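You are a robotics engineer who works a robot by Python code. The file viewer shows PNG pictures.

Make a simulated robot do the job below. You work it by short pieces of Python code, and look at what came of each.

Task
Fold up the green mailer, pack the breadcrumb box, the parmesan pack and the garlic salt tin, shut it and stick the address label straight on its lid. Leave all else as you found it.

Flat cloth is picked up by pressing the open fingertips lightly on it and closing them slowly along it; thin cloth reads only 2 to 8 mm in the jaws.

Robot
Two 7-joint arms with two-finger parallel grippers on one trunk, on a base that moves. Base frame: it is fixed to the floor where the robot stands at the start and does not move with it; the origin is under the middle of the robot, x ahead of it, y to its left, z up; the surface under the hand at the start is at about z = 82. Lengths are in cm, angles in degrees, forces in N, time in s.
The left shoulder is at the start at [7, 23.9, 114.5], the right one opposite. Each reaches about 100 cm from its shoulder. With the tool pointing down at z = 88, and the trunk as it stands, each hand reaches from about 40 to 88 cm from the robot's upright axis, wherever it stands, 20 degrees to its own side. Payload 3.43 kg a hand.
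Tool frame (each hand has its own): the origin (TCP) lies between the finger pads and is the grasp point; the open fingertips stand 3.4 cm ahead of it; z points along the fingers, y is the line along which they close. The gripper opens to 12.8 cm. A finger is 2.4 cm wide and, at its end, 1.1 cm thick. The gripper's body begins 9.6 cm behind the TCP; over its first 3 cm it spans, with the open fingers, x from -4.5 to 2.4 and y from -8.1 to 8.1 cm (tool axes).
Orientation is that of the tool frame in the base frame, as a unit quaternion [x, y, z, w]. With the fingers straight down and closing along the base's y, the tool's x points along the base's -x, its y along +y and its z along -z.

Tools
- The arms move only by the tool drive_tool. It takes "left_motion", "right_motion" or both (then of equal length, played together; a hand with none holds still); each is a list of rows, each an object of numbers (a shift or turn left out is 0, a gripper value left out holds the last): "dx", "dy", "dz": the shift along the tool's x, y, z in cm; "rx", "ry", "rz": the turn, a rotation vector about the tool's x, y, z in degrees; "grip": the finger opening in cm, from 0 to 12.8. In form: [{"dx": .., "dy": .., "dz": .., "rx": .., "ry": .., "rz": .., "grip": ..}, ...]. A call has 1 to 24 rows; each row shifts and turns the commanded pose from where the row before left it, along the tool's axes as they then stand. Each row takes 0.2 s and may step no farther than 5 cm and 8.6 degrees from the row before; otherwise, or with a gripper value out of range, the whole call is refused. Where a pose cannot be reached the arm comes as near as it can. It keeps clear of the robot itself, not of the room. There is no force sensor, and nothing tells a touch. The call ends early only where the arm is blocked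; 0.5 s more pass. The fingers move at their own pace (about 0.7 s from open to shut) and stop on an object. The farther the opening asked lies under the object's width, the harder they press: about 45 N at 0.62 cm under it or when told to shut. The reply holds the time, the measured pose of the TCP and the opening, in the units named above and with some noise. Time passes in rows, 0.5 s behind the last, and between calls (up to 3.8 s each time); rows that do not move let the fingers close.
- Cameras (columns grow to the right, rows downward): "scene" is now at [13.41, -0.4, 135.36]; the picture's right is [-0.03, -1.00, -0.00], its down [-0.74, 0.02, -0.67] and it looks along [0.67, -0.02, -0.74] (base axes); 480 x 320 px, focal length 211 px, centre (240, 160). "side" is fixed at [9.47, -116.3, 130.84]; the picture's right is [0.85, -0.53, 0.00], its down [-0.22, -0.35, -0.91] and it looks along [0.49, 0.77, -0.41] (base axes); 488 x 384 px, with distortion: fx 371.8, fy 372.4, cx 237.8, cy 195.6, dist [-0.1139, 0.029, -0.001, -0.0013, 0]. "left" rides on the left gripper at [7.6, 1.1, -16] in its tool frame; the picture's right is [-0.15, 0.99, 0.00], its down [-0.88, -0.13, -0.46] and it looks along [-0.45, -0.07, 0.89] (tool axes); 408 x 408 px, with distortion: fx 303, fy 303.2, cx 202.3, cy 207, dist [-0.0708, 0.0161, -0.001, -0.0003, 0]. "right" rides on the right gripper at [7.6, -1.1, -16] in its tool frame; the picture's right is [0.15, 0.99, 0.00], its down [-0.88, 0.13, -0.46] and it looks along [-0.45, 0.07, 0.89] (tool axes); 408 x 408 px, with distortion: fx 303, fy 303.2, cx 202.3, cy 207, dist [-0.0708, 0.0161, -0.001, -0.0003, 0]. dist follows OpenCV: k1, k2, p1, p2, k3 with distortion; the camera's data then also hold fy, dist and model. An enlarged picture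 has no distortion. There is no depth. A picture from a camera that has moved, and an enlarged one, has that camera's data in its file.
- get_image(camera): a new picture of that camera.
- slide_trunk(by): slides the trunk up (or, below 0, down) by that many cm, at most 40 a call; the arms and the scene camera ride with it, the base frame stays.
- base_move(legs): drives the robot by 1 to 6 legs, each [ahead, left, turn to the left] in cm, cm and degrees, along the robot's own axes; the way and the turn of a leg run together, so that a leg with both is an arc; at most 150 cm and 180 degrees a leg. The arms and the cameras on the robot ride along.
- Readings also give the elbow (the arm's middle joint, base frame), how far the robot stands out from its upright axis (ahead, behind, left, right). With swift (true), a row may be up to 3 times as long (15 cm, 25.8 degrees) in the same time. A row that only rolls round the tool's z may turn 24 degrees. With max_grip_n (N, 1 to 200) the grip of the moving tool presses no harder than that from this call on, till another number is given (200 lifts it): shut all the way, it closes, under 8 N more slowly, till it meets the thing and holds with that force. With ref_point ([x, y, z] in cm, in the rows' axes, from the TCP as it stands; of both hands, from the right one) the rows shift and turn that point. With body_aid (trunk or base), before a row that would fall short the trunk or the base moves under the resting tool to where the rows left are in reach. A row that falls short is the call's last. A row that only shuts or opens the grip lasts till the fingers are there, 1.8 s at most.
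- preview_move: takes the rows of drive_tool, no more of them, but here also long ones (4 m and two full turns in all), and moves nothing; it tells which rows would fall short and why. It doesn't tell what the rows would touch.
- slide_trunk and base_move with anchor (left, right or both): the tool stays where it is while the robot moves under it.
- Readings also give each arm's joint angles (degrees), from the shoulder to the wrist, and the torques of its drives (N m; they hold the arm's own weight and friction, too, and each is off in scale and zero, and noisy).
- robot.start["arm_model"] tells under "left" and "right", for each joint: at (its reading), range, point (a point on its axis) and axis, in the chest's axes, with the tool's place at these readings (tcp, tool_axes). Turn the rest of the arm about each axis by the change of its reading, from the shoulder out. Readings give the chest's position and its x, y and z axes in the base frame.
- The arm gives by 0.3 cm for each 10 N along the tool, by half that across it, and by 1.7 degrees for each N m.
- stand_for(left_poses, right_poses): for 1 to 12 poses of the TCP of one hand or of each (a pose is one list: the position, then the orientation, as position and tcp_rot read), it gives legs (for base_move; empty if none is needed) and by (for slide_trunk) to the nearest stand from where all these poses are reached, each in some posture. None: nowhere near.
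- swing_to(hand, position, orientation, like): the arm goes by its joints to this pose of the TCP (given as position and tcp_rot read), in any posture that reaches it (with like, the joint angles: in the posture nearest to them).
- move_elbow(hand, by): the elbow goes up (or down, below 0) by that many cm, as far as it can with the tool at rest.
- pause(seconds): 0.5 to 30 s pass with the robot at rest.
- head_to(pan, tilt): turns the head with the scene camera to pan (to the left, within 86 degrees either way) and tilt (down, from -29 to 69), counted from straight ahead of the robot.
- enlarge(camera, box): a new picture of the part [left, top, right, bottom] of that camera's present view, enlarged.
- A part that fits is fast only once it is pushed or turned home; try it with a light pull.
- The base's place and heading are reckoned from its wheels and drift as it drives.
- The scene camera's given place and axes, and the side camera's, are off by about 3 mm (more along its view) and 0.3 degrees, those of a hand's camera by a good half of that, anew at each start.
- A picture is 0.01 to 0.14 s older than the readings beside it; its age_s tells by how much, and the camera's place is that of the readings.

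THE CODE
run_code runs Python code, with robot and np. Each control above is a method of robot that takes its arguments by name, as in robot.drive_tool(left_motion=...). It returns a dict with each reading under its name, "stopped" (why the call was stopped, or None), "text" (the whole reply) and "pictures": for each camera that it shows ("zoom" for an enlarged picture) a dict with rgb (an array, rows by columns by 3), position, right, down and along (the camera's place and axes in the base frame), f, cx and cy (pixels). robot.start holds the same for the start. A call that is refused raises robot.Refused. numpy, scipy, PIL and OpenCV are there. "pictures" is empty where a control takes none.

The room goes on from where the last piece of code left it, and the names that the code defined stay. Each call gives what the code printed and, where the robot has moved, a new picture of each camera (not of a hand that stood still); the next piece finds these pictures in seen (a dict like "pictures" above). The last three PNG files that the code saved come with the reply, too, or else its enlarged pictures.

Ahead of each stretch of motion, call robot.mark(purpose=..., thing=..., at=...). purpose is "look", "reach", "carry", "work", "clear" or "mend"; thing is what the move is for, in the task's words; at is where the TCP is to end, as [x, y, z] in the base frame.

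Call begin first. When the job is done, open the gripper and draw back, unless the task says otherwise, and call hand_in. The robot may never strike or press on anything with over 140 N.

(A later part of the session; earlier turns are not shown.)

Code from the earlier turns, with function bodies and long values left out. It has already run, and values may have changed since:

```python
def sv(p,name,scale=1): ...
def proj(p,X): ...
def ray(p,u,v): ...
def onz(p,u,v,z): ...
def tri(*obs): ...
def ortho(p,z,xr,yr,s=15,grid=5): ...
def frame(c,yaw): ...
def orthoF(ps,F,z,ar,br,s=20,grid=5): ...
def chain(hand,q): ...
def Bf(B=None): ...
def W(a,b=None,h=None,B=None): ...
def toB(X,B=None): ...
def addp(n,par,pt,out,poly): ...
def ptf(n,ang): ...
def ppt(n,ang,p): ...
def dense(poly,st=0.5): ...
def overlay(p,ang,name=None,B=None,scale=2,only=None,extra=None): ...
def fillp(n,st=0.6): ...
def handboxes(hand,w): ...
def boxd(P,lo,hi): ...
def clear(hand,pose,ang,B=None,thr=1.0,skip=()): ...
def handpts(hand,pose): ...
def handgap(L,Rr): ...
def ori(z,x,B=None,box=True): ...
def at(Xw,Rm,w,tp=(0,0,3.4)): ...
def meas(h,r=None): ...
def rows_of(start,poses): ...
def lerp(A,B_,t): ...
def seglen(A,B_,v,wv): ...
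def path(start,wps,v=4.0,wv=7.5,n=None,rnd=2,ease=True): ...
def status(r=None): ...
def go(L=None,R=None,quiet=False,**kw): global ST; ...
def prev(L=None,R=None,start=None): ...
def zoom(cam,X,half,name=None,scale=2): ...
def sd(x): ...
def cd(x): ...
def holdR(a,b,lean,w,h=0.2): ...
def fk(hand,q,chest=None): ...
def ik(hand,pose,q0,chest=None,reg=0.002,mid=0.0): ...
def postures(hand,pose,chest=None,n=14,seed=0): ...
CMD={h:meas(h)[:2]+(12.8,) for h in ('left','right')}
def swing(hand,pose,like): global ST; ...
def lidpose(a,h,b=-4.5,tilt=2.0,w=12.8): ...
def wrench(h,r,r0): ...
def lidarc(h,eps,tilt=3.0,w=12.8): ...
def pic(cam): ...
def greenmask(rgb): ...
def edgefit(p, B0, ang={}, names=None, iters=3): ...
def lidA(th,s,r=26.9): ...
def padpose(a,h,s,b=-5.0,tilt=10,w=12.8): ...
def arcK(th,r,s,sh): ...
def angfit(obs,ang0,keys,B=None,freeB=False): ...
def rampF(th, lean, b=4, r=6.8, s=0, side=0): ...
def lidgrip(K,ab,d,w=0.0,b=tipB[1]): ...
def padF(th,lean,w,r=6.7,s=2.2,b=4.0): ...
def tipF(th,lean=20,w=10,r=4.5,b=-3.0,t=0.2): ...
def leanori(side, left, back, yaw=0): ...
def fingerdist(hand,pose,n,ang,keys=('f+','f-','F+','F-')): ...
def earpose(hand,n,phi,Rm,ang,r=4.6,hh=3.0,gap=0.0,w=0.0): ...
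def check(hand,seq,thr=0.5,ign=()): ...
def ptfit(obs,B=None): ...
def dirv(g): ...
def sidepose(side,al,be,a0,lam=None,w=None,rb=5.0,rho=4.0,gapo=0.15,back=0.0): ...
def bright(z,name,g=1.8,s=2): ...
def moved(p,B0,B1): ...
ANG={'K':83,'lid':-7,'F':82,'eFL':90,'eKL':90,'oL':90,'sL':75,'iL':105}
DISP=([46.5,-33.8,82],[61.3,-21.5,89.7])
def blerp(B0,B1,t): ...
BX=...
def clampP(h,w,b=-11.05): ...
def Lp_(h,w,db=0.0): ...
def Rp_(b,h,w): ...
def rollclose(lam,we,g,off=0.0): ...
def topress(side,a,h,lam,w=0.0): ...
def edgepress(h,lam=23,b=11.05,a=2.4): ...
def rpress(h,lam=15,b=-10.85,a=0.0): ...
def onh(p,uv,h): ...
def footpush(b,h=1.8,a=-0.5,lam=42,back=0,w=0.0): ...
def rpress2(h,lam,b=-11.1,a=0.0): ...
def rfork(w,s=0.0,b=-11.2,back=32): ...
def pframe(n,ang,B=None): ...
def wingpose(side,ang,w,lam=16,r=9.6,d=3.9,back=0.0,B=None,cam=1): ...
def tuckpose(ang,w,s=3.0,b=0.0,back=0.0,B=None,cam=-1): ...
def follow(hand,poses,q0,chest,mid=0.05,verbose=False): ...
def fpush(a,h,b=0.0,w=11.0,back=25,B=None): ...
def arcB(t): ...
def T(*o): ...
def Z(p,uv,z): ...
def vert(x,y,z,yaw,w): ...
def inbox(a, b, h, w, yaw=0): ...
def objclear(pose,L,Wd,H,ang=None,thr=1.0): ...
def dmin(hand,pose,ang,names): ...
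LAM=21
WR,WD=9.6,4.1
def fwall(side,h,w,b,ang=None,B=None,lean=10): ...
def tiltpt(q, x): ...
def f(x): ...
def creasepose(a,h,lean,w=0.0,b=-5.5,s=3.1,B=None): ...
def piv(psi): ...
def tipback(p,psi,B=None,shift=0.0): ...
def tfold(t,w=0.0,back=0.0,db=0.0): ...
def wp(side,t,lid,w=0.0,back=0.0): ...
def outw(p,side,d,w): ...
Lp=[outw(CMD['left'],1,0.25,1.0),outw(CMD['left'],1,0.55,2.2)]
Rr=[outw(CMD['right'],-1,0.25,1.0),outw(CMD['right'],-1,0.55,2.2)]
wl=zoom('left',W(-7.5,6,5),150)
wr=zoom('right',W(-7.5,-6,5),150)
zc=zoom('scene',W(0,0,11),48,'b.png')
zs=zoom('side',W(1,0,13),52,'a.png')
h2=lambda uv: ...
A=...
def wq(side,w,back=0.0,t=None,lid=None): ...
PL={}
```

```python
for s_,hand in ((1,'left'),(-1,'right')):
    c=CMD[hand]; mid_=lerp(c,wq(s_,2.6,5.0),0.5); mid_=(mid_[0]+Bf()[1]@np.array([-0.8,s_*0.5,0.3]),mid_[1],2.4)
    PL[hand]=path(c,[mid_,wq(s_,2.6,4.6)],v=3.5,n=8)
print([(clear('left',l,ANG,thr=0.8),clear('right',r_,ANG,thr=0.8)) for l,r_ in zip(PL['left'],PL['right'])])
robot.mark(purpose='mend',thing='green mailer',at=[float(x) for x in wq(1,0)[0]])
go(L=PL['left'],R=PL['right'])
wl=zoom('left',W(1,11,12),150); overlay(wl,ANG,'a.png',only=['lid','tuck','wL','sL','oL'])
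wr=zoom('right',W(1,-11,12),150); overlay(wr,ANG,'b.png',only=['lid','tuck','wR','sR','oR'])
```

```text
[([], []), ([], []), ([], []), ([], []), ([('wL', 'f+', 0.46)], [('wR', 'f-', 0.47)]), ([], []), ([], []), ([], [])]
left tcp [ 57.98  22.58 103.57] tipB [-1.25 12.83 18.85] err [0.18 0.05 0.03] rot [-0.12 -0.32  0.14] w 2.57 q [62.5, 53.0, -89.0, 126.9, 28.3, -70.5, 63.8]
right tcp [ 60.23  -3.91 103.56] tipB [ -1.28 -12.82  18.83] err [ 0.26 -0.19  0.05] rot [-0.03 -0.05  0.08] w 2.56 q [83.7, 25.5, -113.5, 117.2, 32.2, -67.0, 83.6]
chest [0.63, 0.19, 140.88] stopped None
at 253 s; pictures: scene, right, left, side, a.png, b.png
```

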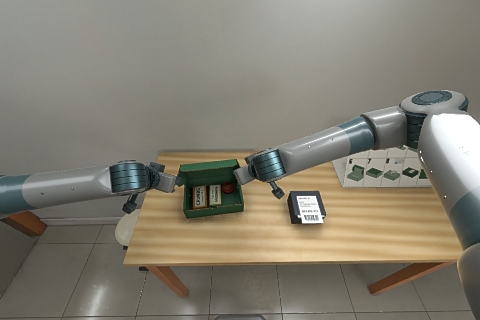

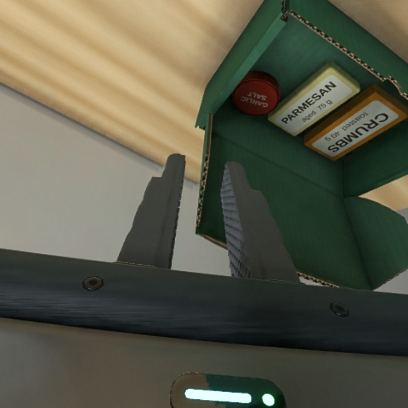

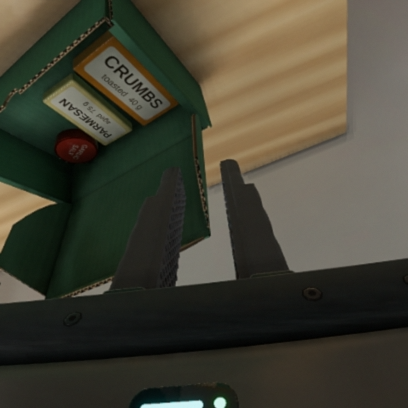

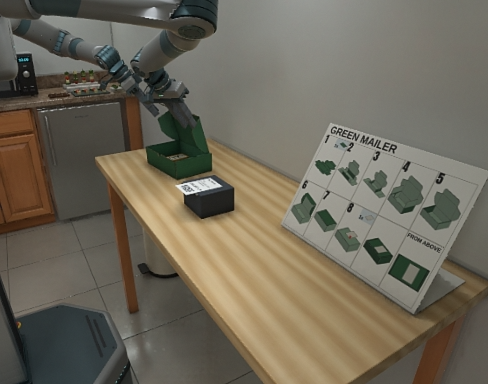

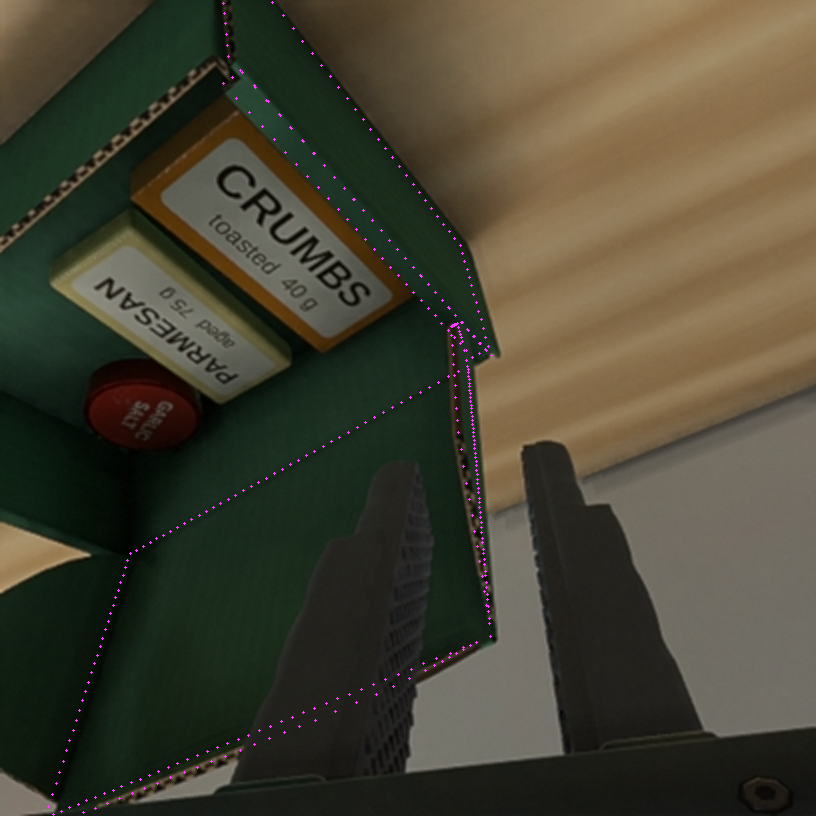

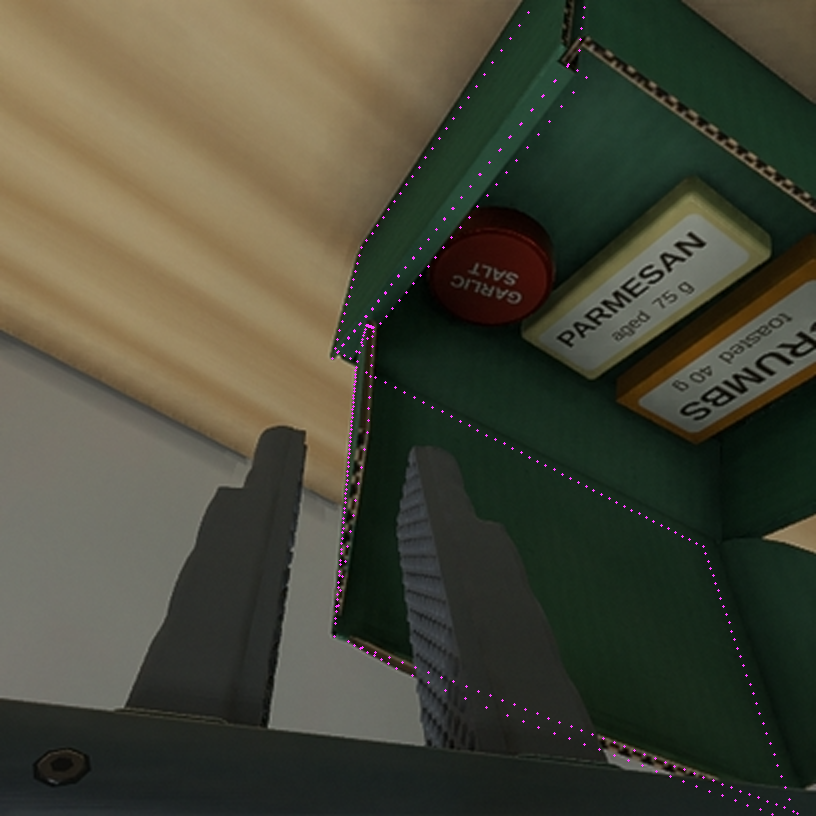

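```python
ANG.update(wL=66.5,wR=67.5)
def lidA(phi,th): return dict(ANG,lid=90-phi+(90-ANG['K']),tuck=th,wL=90,wR=90)
def strad(phi,th,w=7.9,gam=90,s=3.8,b=-1.0,lift=0.0,B=None):
    X=W(ppt('tuck',lidA(phi,th),[28.85+s,b,0.1-0.13]),B=B)+np.array([0,0,lift])
    Rm=ori([cd(gam),0,-sd(gam)],[0,-1,0],B=B); return at(X,Rm,w,(0,w/2,3.4))
def rearclear(p,phi):   # height of the rear fingertip's pad edge above the lid's outer face, and its radius
    P=toB(p[0]+p[1]@np.array([0,-p[2]/2,3.4])); Hh=ppt('lid',ANG,[14.3,0,0.1]); d=P-Hh
    return round(float(d[0]*sd(phi)+d[2]*cd(phi)-0.13),2),round(float(-d[0]*cd(phi)+d[2]*sd(phi)),1)
def tipinfo(phi,th):
    Tt=ppt('tuck',lidA(phi,th),[35.05,0,-0.03]); Hh=ppt('lid',ANG,[14.3,0,0.1]); return Tt[[0,2]].round(2),round(float(np.linalg.norm(Tt-Hh)),2)
print('wall top inner',ppt('F',ANG,[-14.25,0,0.23]).round(2))
for phi,th,gam in ((37,54,90),(36,65,90),(35,76,89),(34,88,87),(33,97,85),(32,104,83),(28,104,79),(24,104,75),(21,104,72)):
    p=strad(phi,th,gam=gam); print(phi,th,gam,rearclear(p,phi),tipinfo(phi,th),clear('right',p,lidA(phi,th),thr=1.0,skip=('lid','tuck')))
def backstop(gap=0.0,up=0.0,b=3.2,lean=30,w=5.5,B=None):
    Rm=ori([0,-sd(lean),-cd(lean)],[-1,0,0],B=B); return at(W(7.65+gap,b,3.3+up,B=B),Rm,w,(1.2,0,3.4))
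bs=backstop()
print(clear('left',bs,lidA(37,54),thr=1.5),[round(handgap(bs,strad(*x))[0],1) for x in ((37,54),(32,104,7.9,83),(21,104,7.9,72))],handpts('left',bs)[:,2].min()-82)
print(ik('left',bs,[50,40,-80,90,50,-80,60],mid=0.1),ik('right',strad(37,54),[70,15,-85,95,65,-90,-25],mid=0.1))
```

```text
wall top inner [-7.74  0.    6.9 ]
37 54 90 (1.63, 10.6) (array([-10.08,  14.02]), 18.95) []
36 65 90 (1.12, 9.9) (array([-9.75, 12.61]), 18.16) []
35 76 89 (0.86, 9.2) (array([-9.17, 11.33]), 17.25) []
34 88 87 (0.83, 8.5) (array([-8.3 , 10.15]), 16.13) []
33 97 85 (0.95, 8.0) (array([-7.53,  9.36]), 15.23) []
32 104 83 (1.12, 7.6) (array([-6.87,  8.8 ]), 14.5) []
28 104 79 (1.12, 7.6) (array([-6.96,  7.8 ]), 14.5) []
24 104 75 (1.12, 7.6) (array([-6.99,  6.78]), 14.5) []
21 104 72 (1.12, 7.6) (array([-6.96,  6.03]), 14.5) []
[('base', 'f+', 1.2), ('K', 'f+', 0.06), ('K', 'f-', 0.04), ('K', 'F+', -0.06), ('K', 'F-', 1.09), ('lid', 'f+', 1.47), ('lid', 'f-', 0.04), ('lid', 'F+', -0.06), ('lid', 'F-', 0.88), ('eKL', 'F+', 0.77), ('oL', 'F+', 0.87), ('sL', 'F+', 0.49), ('iL', 'F+', 0.49), ('wL', 'F+', 0.14)] [5.9, 5.1, 6.0] 1.375
(array([ 49.58,  24.52, -58.19,  58.66,  80.52, -66.63,  23.79]), 0.001426489235243502, 47.5150559287095) (array([ 69.78,   4.48, -87.32,  81.23,  69.94, -87.82, -18.29]), 0.0003641827862316723, 27.175705742900547)
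at 253 s; pictures: none, as the robot has not moved
```

```python
robot.mark(purpose='mend',thing='green mailer',at=[float(x) for x in wq(1,0)[0]])
go(L=path(CMD['left'],[wq(1,2.0)],v=2.5)+[wq(1,0.0)],R=path(CMD['right'],[wq(-1,2.0)],v=2.5)+[wq(-1,0.0)],quiet=True)
l0=ANG['lid']
st=[(71,l0),(78,l0-0.5),(85,l0-1),(91,l0-1),(95,l0)]
robot.mark(purpose='work',thing='green mailer',at=[float(x) for x in wq(1,0,t=95,lid=54)[0]])
go(L=[wq(1,0,t=t,lid=l) for t,l in st],R=[wq(-1,0,t=t,lid=l) for t,l in st])
wl=zoom('left',W(4,10.5,8),80); bright(wl,'a.png',1.7)
wr=zoom('right',W(4,-10.5,8),80); bright(wr,'b.png',1.7)
```

```text
left tcp [60.3  19.44 99.79] tipB [ 0.89 10.09 15.1 ] err [-0.02 -0.05  0.07] rot [ 0.25 -0.44 -0.44] w 0.15 q [55.7, 40.9, -84.6, 119.0, 21.1, -85.1, 90.0]
right tcp [62.08 -0.63 99.66] tipB [  0.91 -10.24  14.95] err [ 0.04 -0.12 -0.06] rot [-0.03  0.25  0.82] w 0.15 q [74.5, 17.1, -107.0, 106.8, 30.7, -79.0, 103.5]
chest [0.57, 0.08, 140.96] stopped None
at 256 s; pictures: scene, right, left, side, a.png, b.png
```

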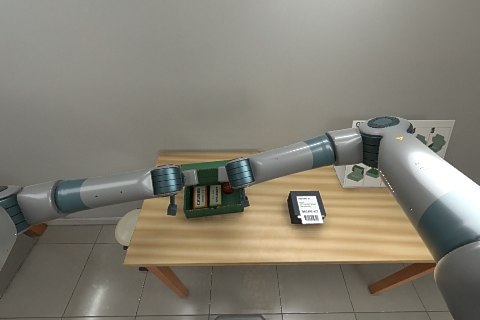

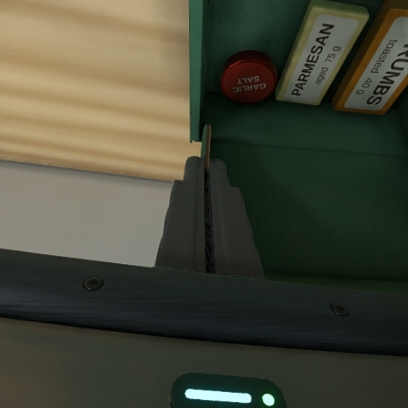

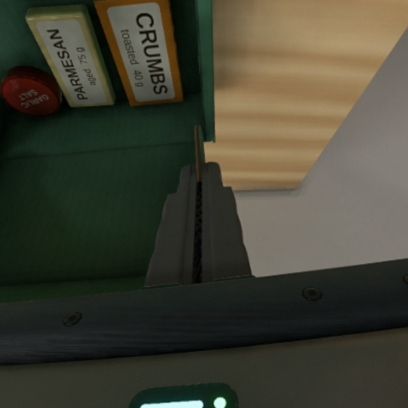

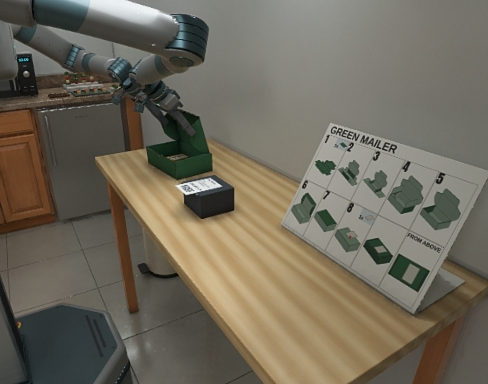

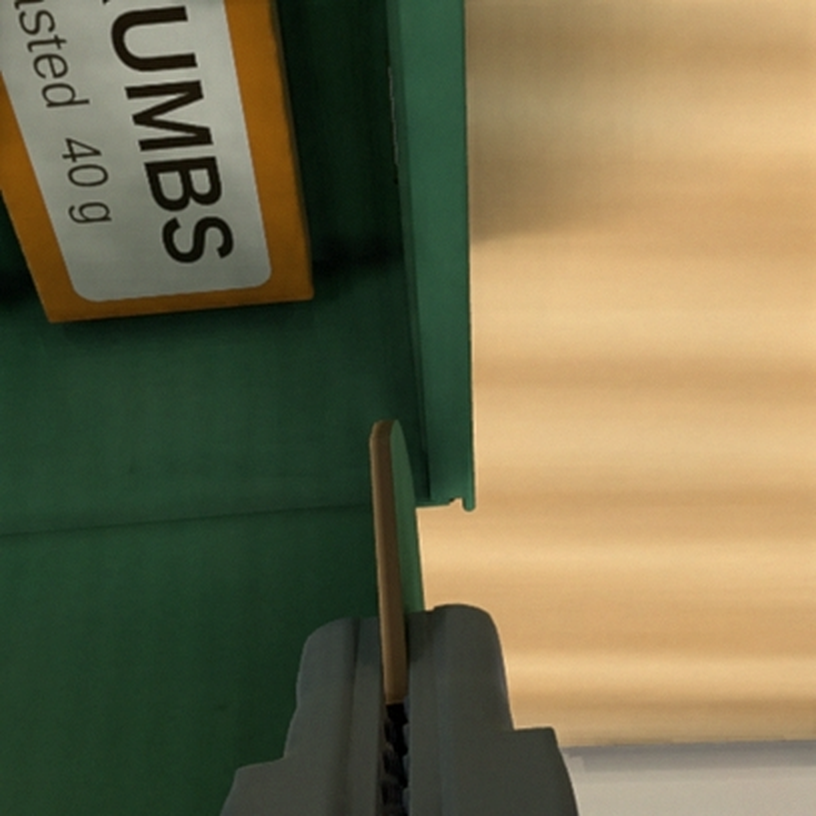

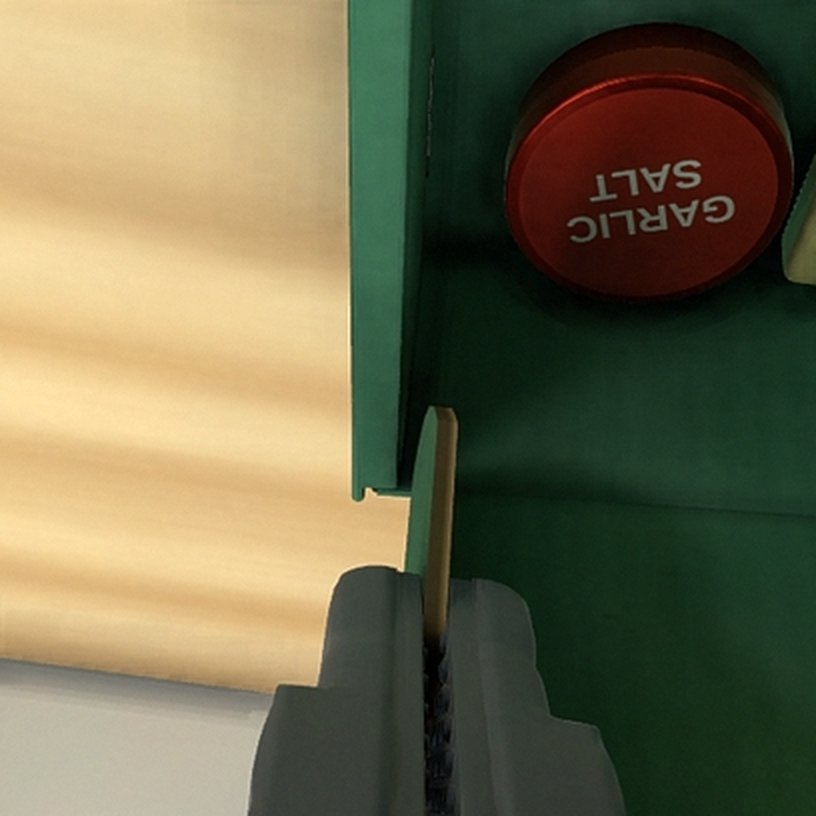

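```python
st=[(95,l0+2.5),(95,l0+8),(95,l0+14),(95,l0+20),(94.5,l0+26),(93,l0+31),(91,l0+35),(89,54)]
robot.mark(purpose='work',thing='green mailer',at=[float(x) for x in wq(1,0,t=89,lid=54)[0]])
ok=go(L=[wq(1,0,t=t,lid=l) for t,l in st],R=[wq(-1,0,t=t,lid=l) for t,l in st])
if ok:
    robot.mark(purpose='clear',thing='green mailer',at=[float(x) for x in CMD['right'][0]])
    go(R=[outw(CMD['right'],-1,0.1,1.8)])
A=dict(ANG,wL=89,wR=89,lid=54)
wl=zoom('left',W(-7.5,6,7),150); overlay(wl,A,'a.png',only=['F','wL'])
wr=zoom('right',W(-7.5,-6,7),150); overlay(wr,A,'b.png',only=['F','wR'])
zc=zoom('scene',W(0,0,9),48); overlay(zc,A,'c.png',only=['tuck','lid','F'])
```

```text
left tcp [55.58 19.55 92.39] tipB [-2.59 10.51  9.52] err [ 0.05 -0.08  0.12] rot [ 0.04 -0.65  0.46] w 0.15 q [37.4, 38.4, -98.6, 109.6, -42.3, -85.2, 108.4]
right tcp [57.43 -1.52 92.28] tipB [ -2.57 -10.6    9.38] err [ 0.08 -0.05  0.01] rot [-0.01 -0.07  0.48] w 0.15 q [57.3, 13.8, -124.4, 100.5, -25.4, -93.9, 120.0]
chest [0.41, 0.13, 141.1] stopped None
left tcp [55.55 19.57 92.34] tipB [-2.61 10.52  9.48] err [ 0.02 -0.06  0.07] rot [-0.14 -0.91  0.32] w 0.15 q [37.3, 38.5, -98.7, 109.5, -42.6, -85.2, 108.7]
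right tcp [57.54 -1.65 92.13] tipB [ -2.47 -10.77   9.23] err [ 0.18 -0.08 -0.14] rot [-0.07 -0.17 -0.  ] w 1.78 q [57.2, 13.8, -124.1, 100.4, -25.1, -94.2, 119.9]
chest [0.43, 0.12, 141.1] stopped None
at 259 s; pictures: scene, right, left, side, a.png, b.png, c.png
```

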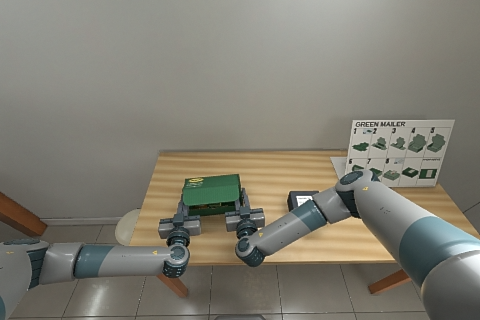

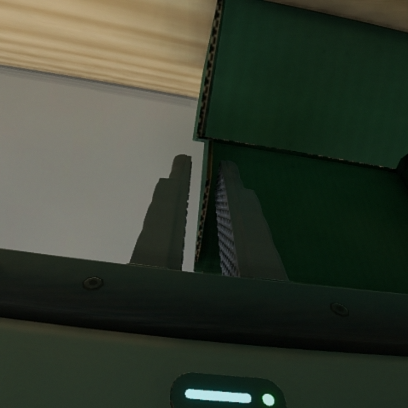

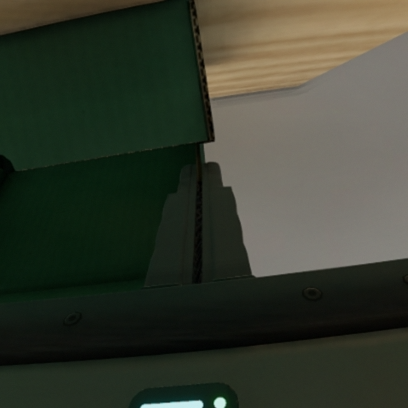

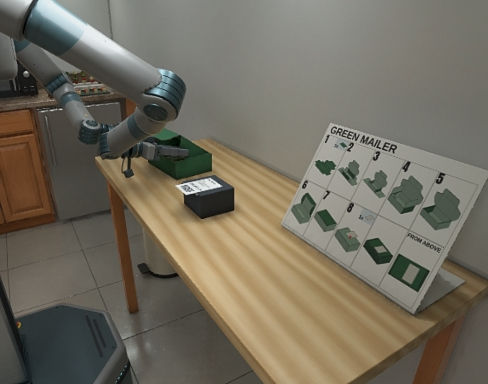

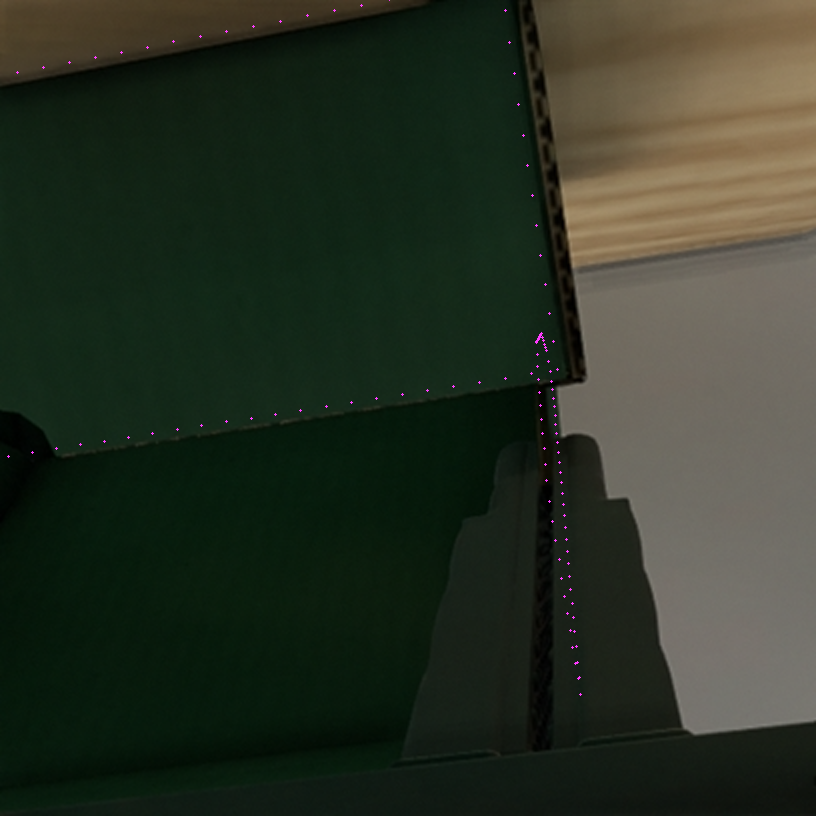

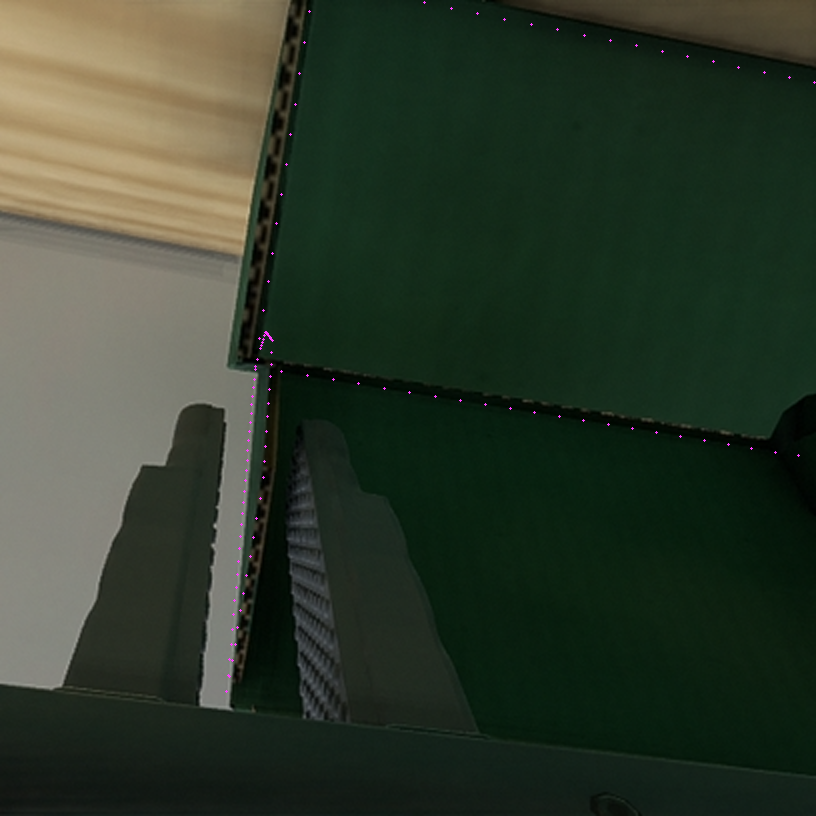

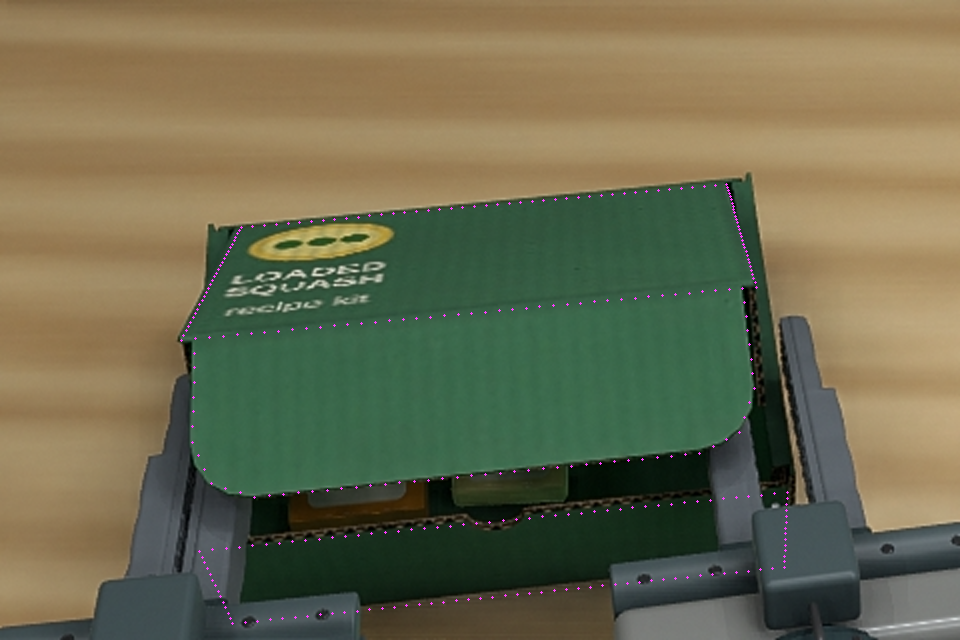

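```python
ANG.update(wL=90,wR=90,lid=54,tuck=47.5,F=88)
c=CMD['right']; SW=6.8
Spre=strad(36.5,48,w=SW,lift=1.2)
def withR(t,Xtip,w): 
    Rm=lerp(c,Spre,t)[1]; return at(Xtip,Rm,w)
w1=(c[0]-c[1][:,2]*5.5,c[1],1.8)
Rr=path(c,[w1,withR(0.2,W(-10,-14,13),2.5),withR(0.55,W(-9,-13.5,20),5),withR(0.9,W(-5,-3,19),SW),Spre],v=3.5)
print(len(Rr))
for p in Rr: 
    HP=handpts('right',p); print(toB(p[0]+p[1][:,2]*3.4).round(1),clear('right',p,ANG,thr=1.0),round(handgap(CMD['left'],p)[0],1),round(HP[:,2].min()-82,1),round(float(boxd(HP,*DISP).min()),1))
r=prev(R=Rr)
```

```text
17
[ -4.3 -10.7   9.8] [('wR', 'f+', 0.6), ('wR', 'f-', 0.97)] 7.7 4.8 12.5
[ -7.5 -11.1  10.9] [] 8.3 6.4 12.4
[ -8.8 -12.2  11.8] [] 10.0 8.8 12.0
[ -9.4 -13.1  12.7] [] 11.6 11.2 12.2
[ -9.6 -13.5  13.7] [] 12.8 12.2 13.5
[ -9.6 -13.7  14.9] [] 13.9 13.3 14.5
[ -9.5 -13.7  16.2] [] 14.9 14.5 15.9
[ -9.3 -13.5  17.5] [] 14.6 15.8 17.0
[ -8.9 -12.9  18.4] [] 14.0 16.8 18.2
[ -8.5 -11.9  19. ] [] 13.2 17.4 19.5
[ -8.  -10.6  19.4] [] 12.1 17.9 21.0
[-7.3 -9.  19.5] [] 10.8 18.2 22.7
[-6.6 -7.  19.3] [] 9.3 18.2 24.6
[-5.8 -5.  19. ] [] 8.1 18.1 26.5
[-5.2 -3.2 18.5] [] 7.1 17.9 28.3
[-4.7 -1.7 17.1] [] 6.4 16.9 29.1
[-4.5 -1.  16.2] [] 6.2 16.2 29.4
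every row is in reach
at 259 s; pictures: scene, side
```

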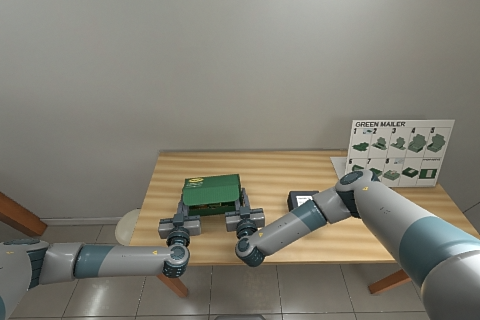

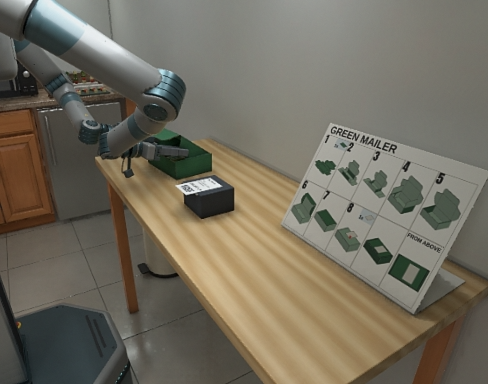

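```python
robot.mark(purpose='reach',thing='green mailer',at=[float(x) for x in Spre[0]])
go(R=Rr)
wr=zoom('right',W(-3,-8,10),150); overlay(wr,ANG,'b.png',only=['F','wR','lid','tuck','sR'])
zs=zoom('side',W(-2,0,10),50); overlay(zs,ANG,'a.png',only=['tuck','wR','F','lid'])
```

```text
left tcp [55.7  19.71 92.31] tipB [-2.45 10.65  9.46] err [0.17 0.08 0.04] rot [-0.13 -0.98  0.32] w 0.15 q [37.7, 38.5, -99.3, 109.7, -42.6, -85.6, 108.9]
right tcp [ 58.1    8.26 101.51] tipB [-4.34 -0.97 16.11] err [ 0.2   0.06 -0.06] rot [-0.08  0.08  0.02] w 6.7 q [94.7, -1.8, -122.7, 83.0, 99.8, -58.1, -14.2]
chest [0.55, 0.2, 140.9] stopped None
at 264 s; pictures: scene, right, side, b.png, a.png
```

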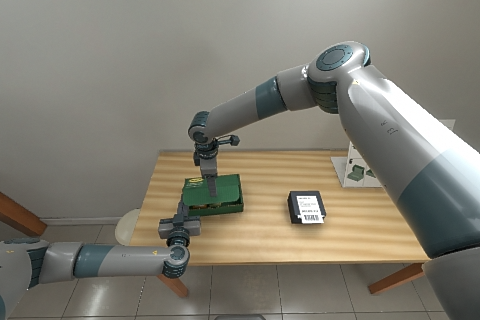

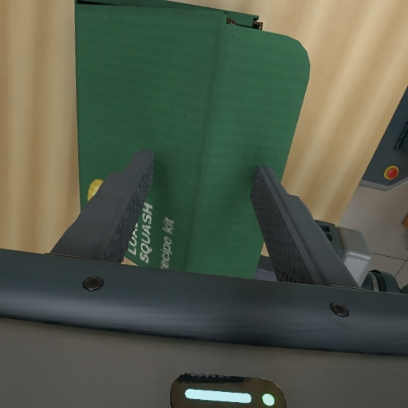

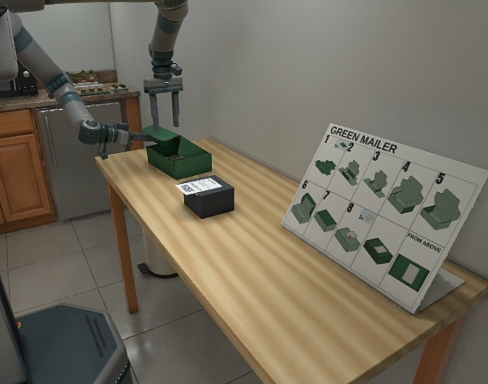

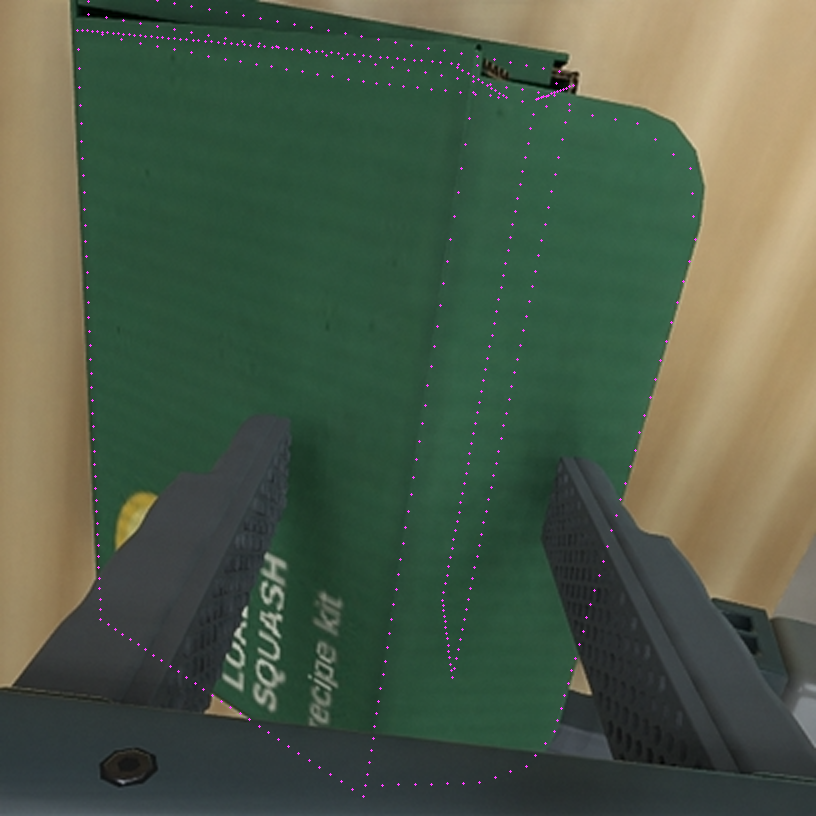

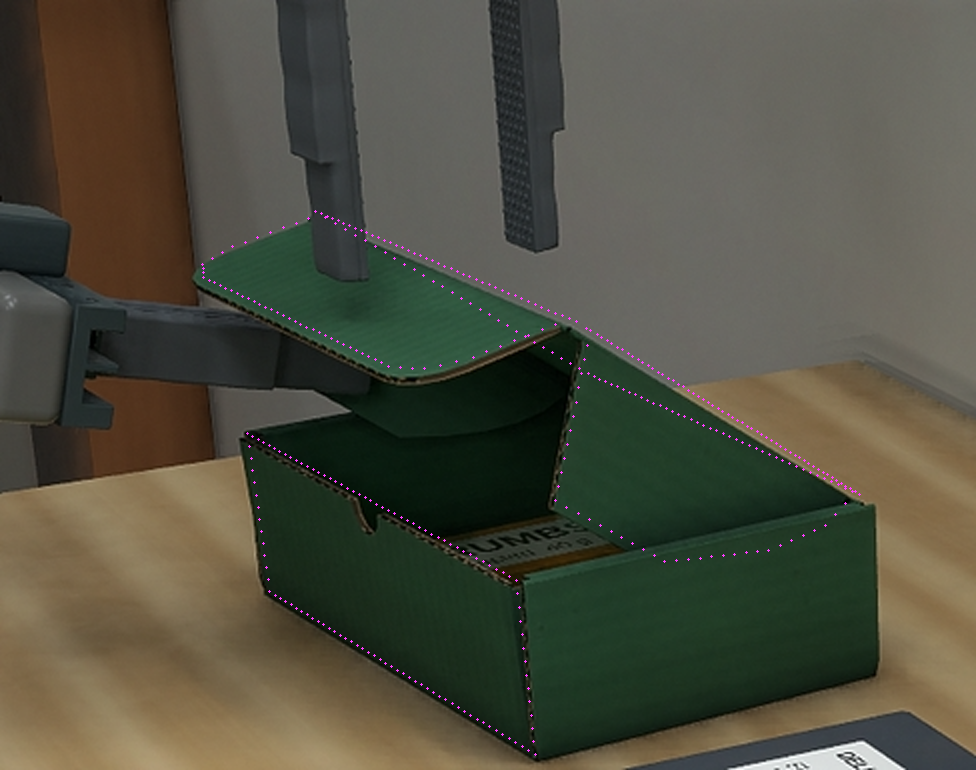

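```python
S0=strad(36.3,55,w=SW)
robot.mark(purpose='work',thing='green mailer',at=[float(x) for x in S0[0]])
Rr=path(CMD['right'],[S0],v=0.8)
cl=CMD['left']
go(R=Rr,quiet=True)
robot.mark(purpose='clear',thing='green mailer',at=[float(x) for x in cl[0]])
go(L=[outw(cl,1,0.1,1.6)])
zs=zoom('side',W(-2,0,10),50); overlay(zs,lidA(36.3,55),'a.png',only=['tuck','wR','F','lid'])
wl=zoom('left',W(-7.5,6,9),150,'b.png')
```

```text
left tcp [55.52 19.81 92.1 ] tipB [-2.63 10.77  9.2 ] err [ 0.    0.08 -0.17] rot [-0.07 -0.24  0.4 ] w 1.54 q [37.8, 38.7, -99.3, 109.9, -41.7, -85.2, 108.7]
right tcp [58.09  8.15 99.98] tipB [-4.37 -1.07 14.58] err [ 0.11 -0.06  0.11] rot [-0.09  0.24  0.02] w 6.73 q [93.2, -2.1, -123.5, 81.8, 99.0, -57.3, -14.6]
chest [0.54, 0.23, 140.95] stopped None
at 266 s; pictures: scene, right, left, side, a.png, b.png
```

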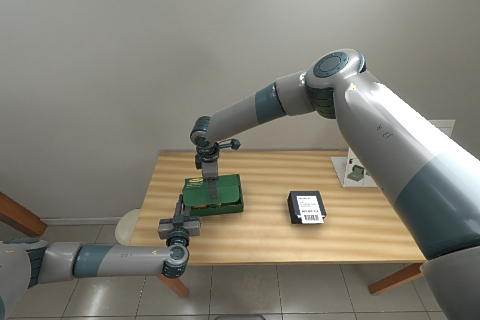

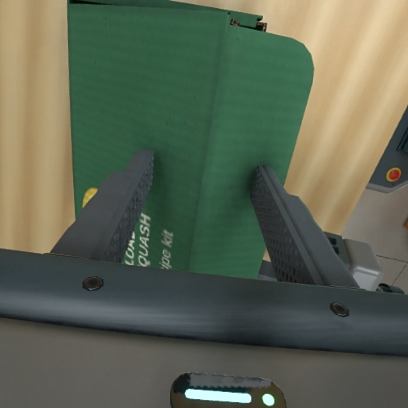

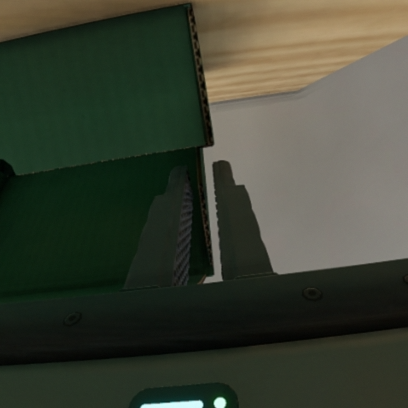

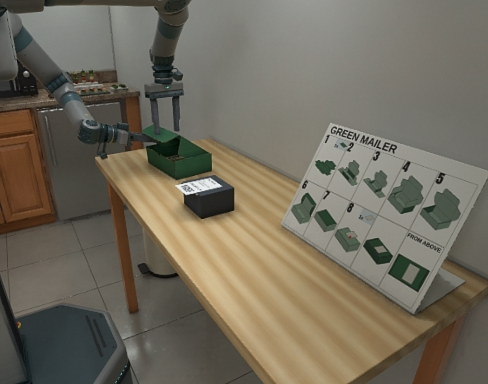

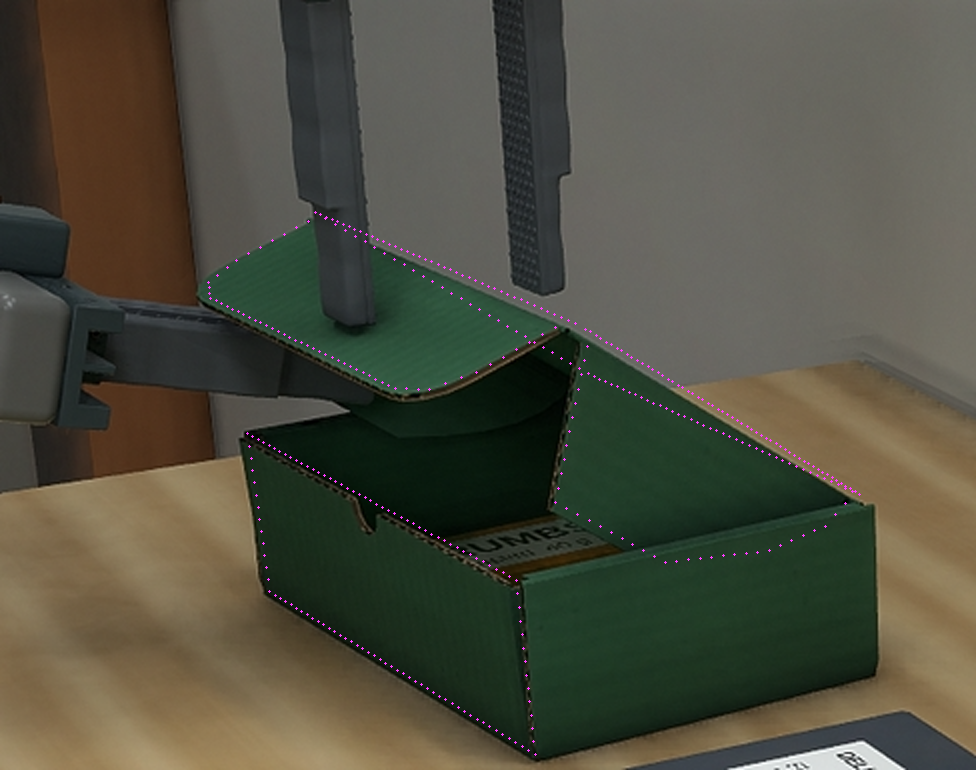

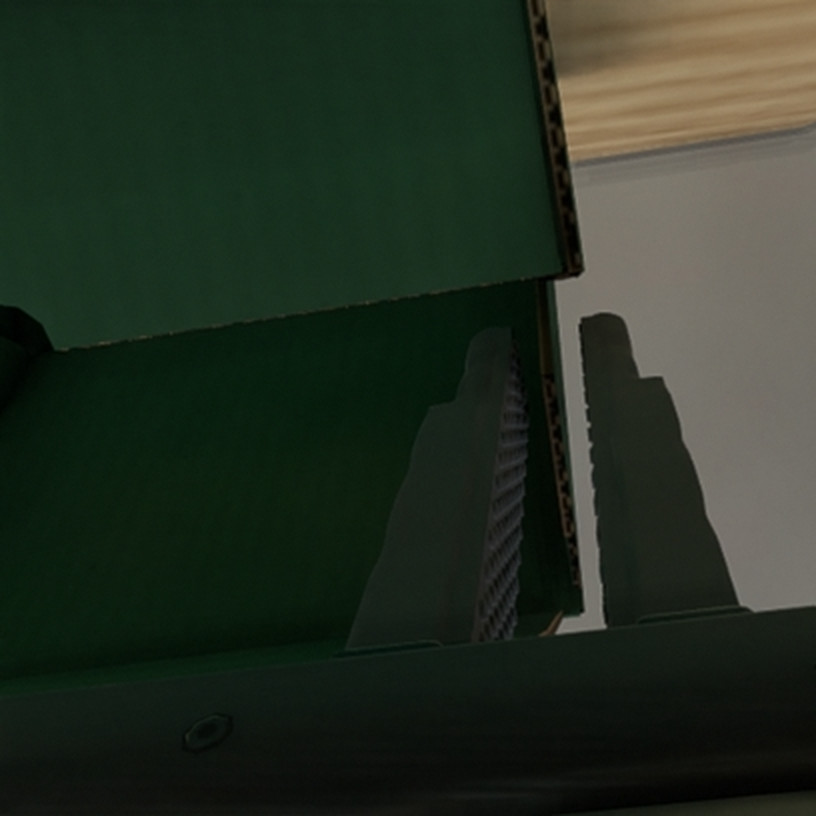

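```python
ANG.update(lid=54.2,tuck=55)
c=CMD['left']; BSb=1.9
bs=backstop(gap=0.15,b=BSb); bspre=backstop(gap=1.3,b=BSb+0.5,up=0.5)
def withL(t,Xtip,w): return at(Xtip,lerp(c,bs,t)[1],w)
w1=(c[0]-c[1][:,2]*4.8,c[1],1.6)
Lp=path(c,[w1,withL(0.12,W(-7.5,16,11),2),withL(0.5,W(2,19,10),3.5),withL(0.85,W(11.5,16,7),5),withL(1,W(11,7,4.5),5.5),bspre],v=3.8)
print(len(Lp))
for p in Lp: 
    HP=handpts('left',p); print(toB(p[0]+p[1][:,2]*3.4).round(1),clear('left',p,ANG,thr=0.9),round(handgap(p,CMD['right'])[0],1),round(HP[:,2].min()-82,1))
r=prev(L=Lp+[bs])
```

```text
15
[-4.4 10.7  9.9] [('tuck', 'F-', 0.8), ('wL', 'f+', 0.87), ('wL', 'f-', 0.5)] 7.3 4.8
[-7.2 12.2 10.7] [] 9.8 6.6
[-6.9 15.1 10.9] [] 10.8 8.8
[-5.  16.5 10.7] [] 10.2 9.4
[-2.9 17.4 10.4] [] 10.5 9.2
[-0.6 18.  10.2] [] 11.5 8.8
[ 1.7 18.2  9.7] [] 12.3 8.3
[ 4.1 18.1  9.2] [] 12.9 7.7
[ 6.5 17.6  8.5] [] 13.2 6.9
[ 8.8 16.6  7.7] [] 13.4 6.0
[10.6 14.7  6.8] [] 12.9 5.0
[11.2 11.4  5.7] [] 11.6 3.8
[11.   7.8  4.8] [] 9.9 2.9
[10.5  4.2  4.1] [] 8.1 2.1
[10.2  2.4  3.8] [] 6.9 1.9
every row is in reach
at 266 s; pictures: scene, side
```

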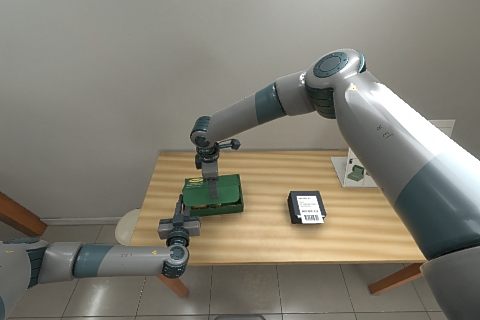

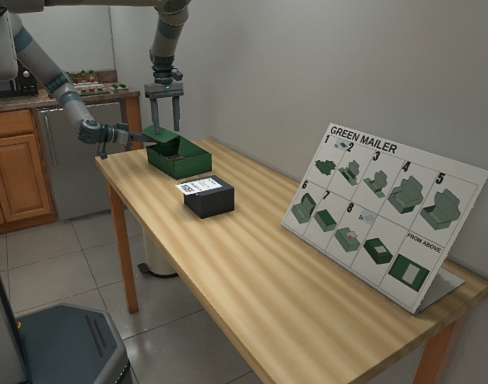

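```python
w0=(c[0]-c[1][:,2]*4.3,c[1],1.6); w1=(c[0]-c[1][:,2]*5.8,c[1],1.6)
Lp=path(c,[w0,w1,withL(0.12,W(-7.8,16,11),2),withL(0.5,W(2,19,10),3.5),withL(0.85,W(11.5,16,7),5),withL(1,W(11,7,4.5),5.5),bspre],v=3.6)
fine=path(c,[w0,w1,withL(0.12,W(-7.8,16,11),2),withL(0.5,W(2,19,10),3.5)],v=0.8,wv=3)
print([(toB(p[0]+p[1][:,2]*3.4).round(1).tolist(),clear('left',p,ANG,thr=0.5)) for p in [lerp(([c]+Lp)[i],Lp[i],t) for i in range(4) for t in (0.33,0.66,1)]])
robot.mark(purpose='reach',thing='green mailer',at=[float(x) for x in bs[0]])
go(L=Lp)
wl=zoom('left',W(7.5,5,5),150); overlay(wl,ANG,'b.png',only=['K','sL','oL'])
zs=zoom('side',W(2,0,8),50); overlay(zs,ANG,'a.png',only=['tuck','wR','F','lid'])
```

```text
[([-3.2, 10.7, 9.5], [('wL', 'f-', 0.5)]), ([-3.7, 10.7, 9.7], [('wL', 'f-', 0.5)]), ([-4.3, 10.7, 9.8], [('wL', 'f-', 0.5)]), ([-5.4, 10.7, 10.1], []), ([-6.5, 10.7, 10.4], []), ([-7.6, 10.7, 10.7], []), ([-7.7, 11.7, 10.8], []), ([-7.8, 12.7, 10.9], []), ([-8.0, 13.8, 11.0], []), ([-7.5, 14.4, 10.9], []), ([-7.0, 15.1, 10.9], []), ([-6.5, 15.8, 10.8], [])]
left tcp [72.13 14.5  88.69] tipB [10.16  2.34  3.75] err [ 0.03 -0.05 -0.05] rot [-0.28  0.21 -0.12] w 5.46 q [70.4, 24.6, -107.3, 54.2, 123.9, -45.1, 15.6]
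right tcp [ 58.1    8.17 100.  ] tipB [-4.36 -1.05 14.6 ] err [ 0.12 -0.04  0.13] rot [-0.09  0.24  0.02] w 6.69 q [93.2, -2.2, -123.6, 82.0, 98.8, -57.2, -14.2]
chest [0.67, 0.13, 141.11] stopped None
at 270 s; pictures: scene, left, side, b.png, a.png
```

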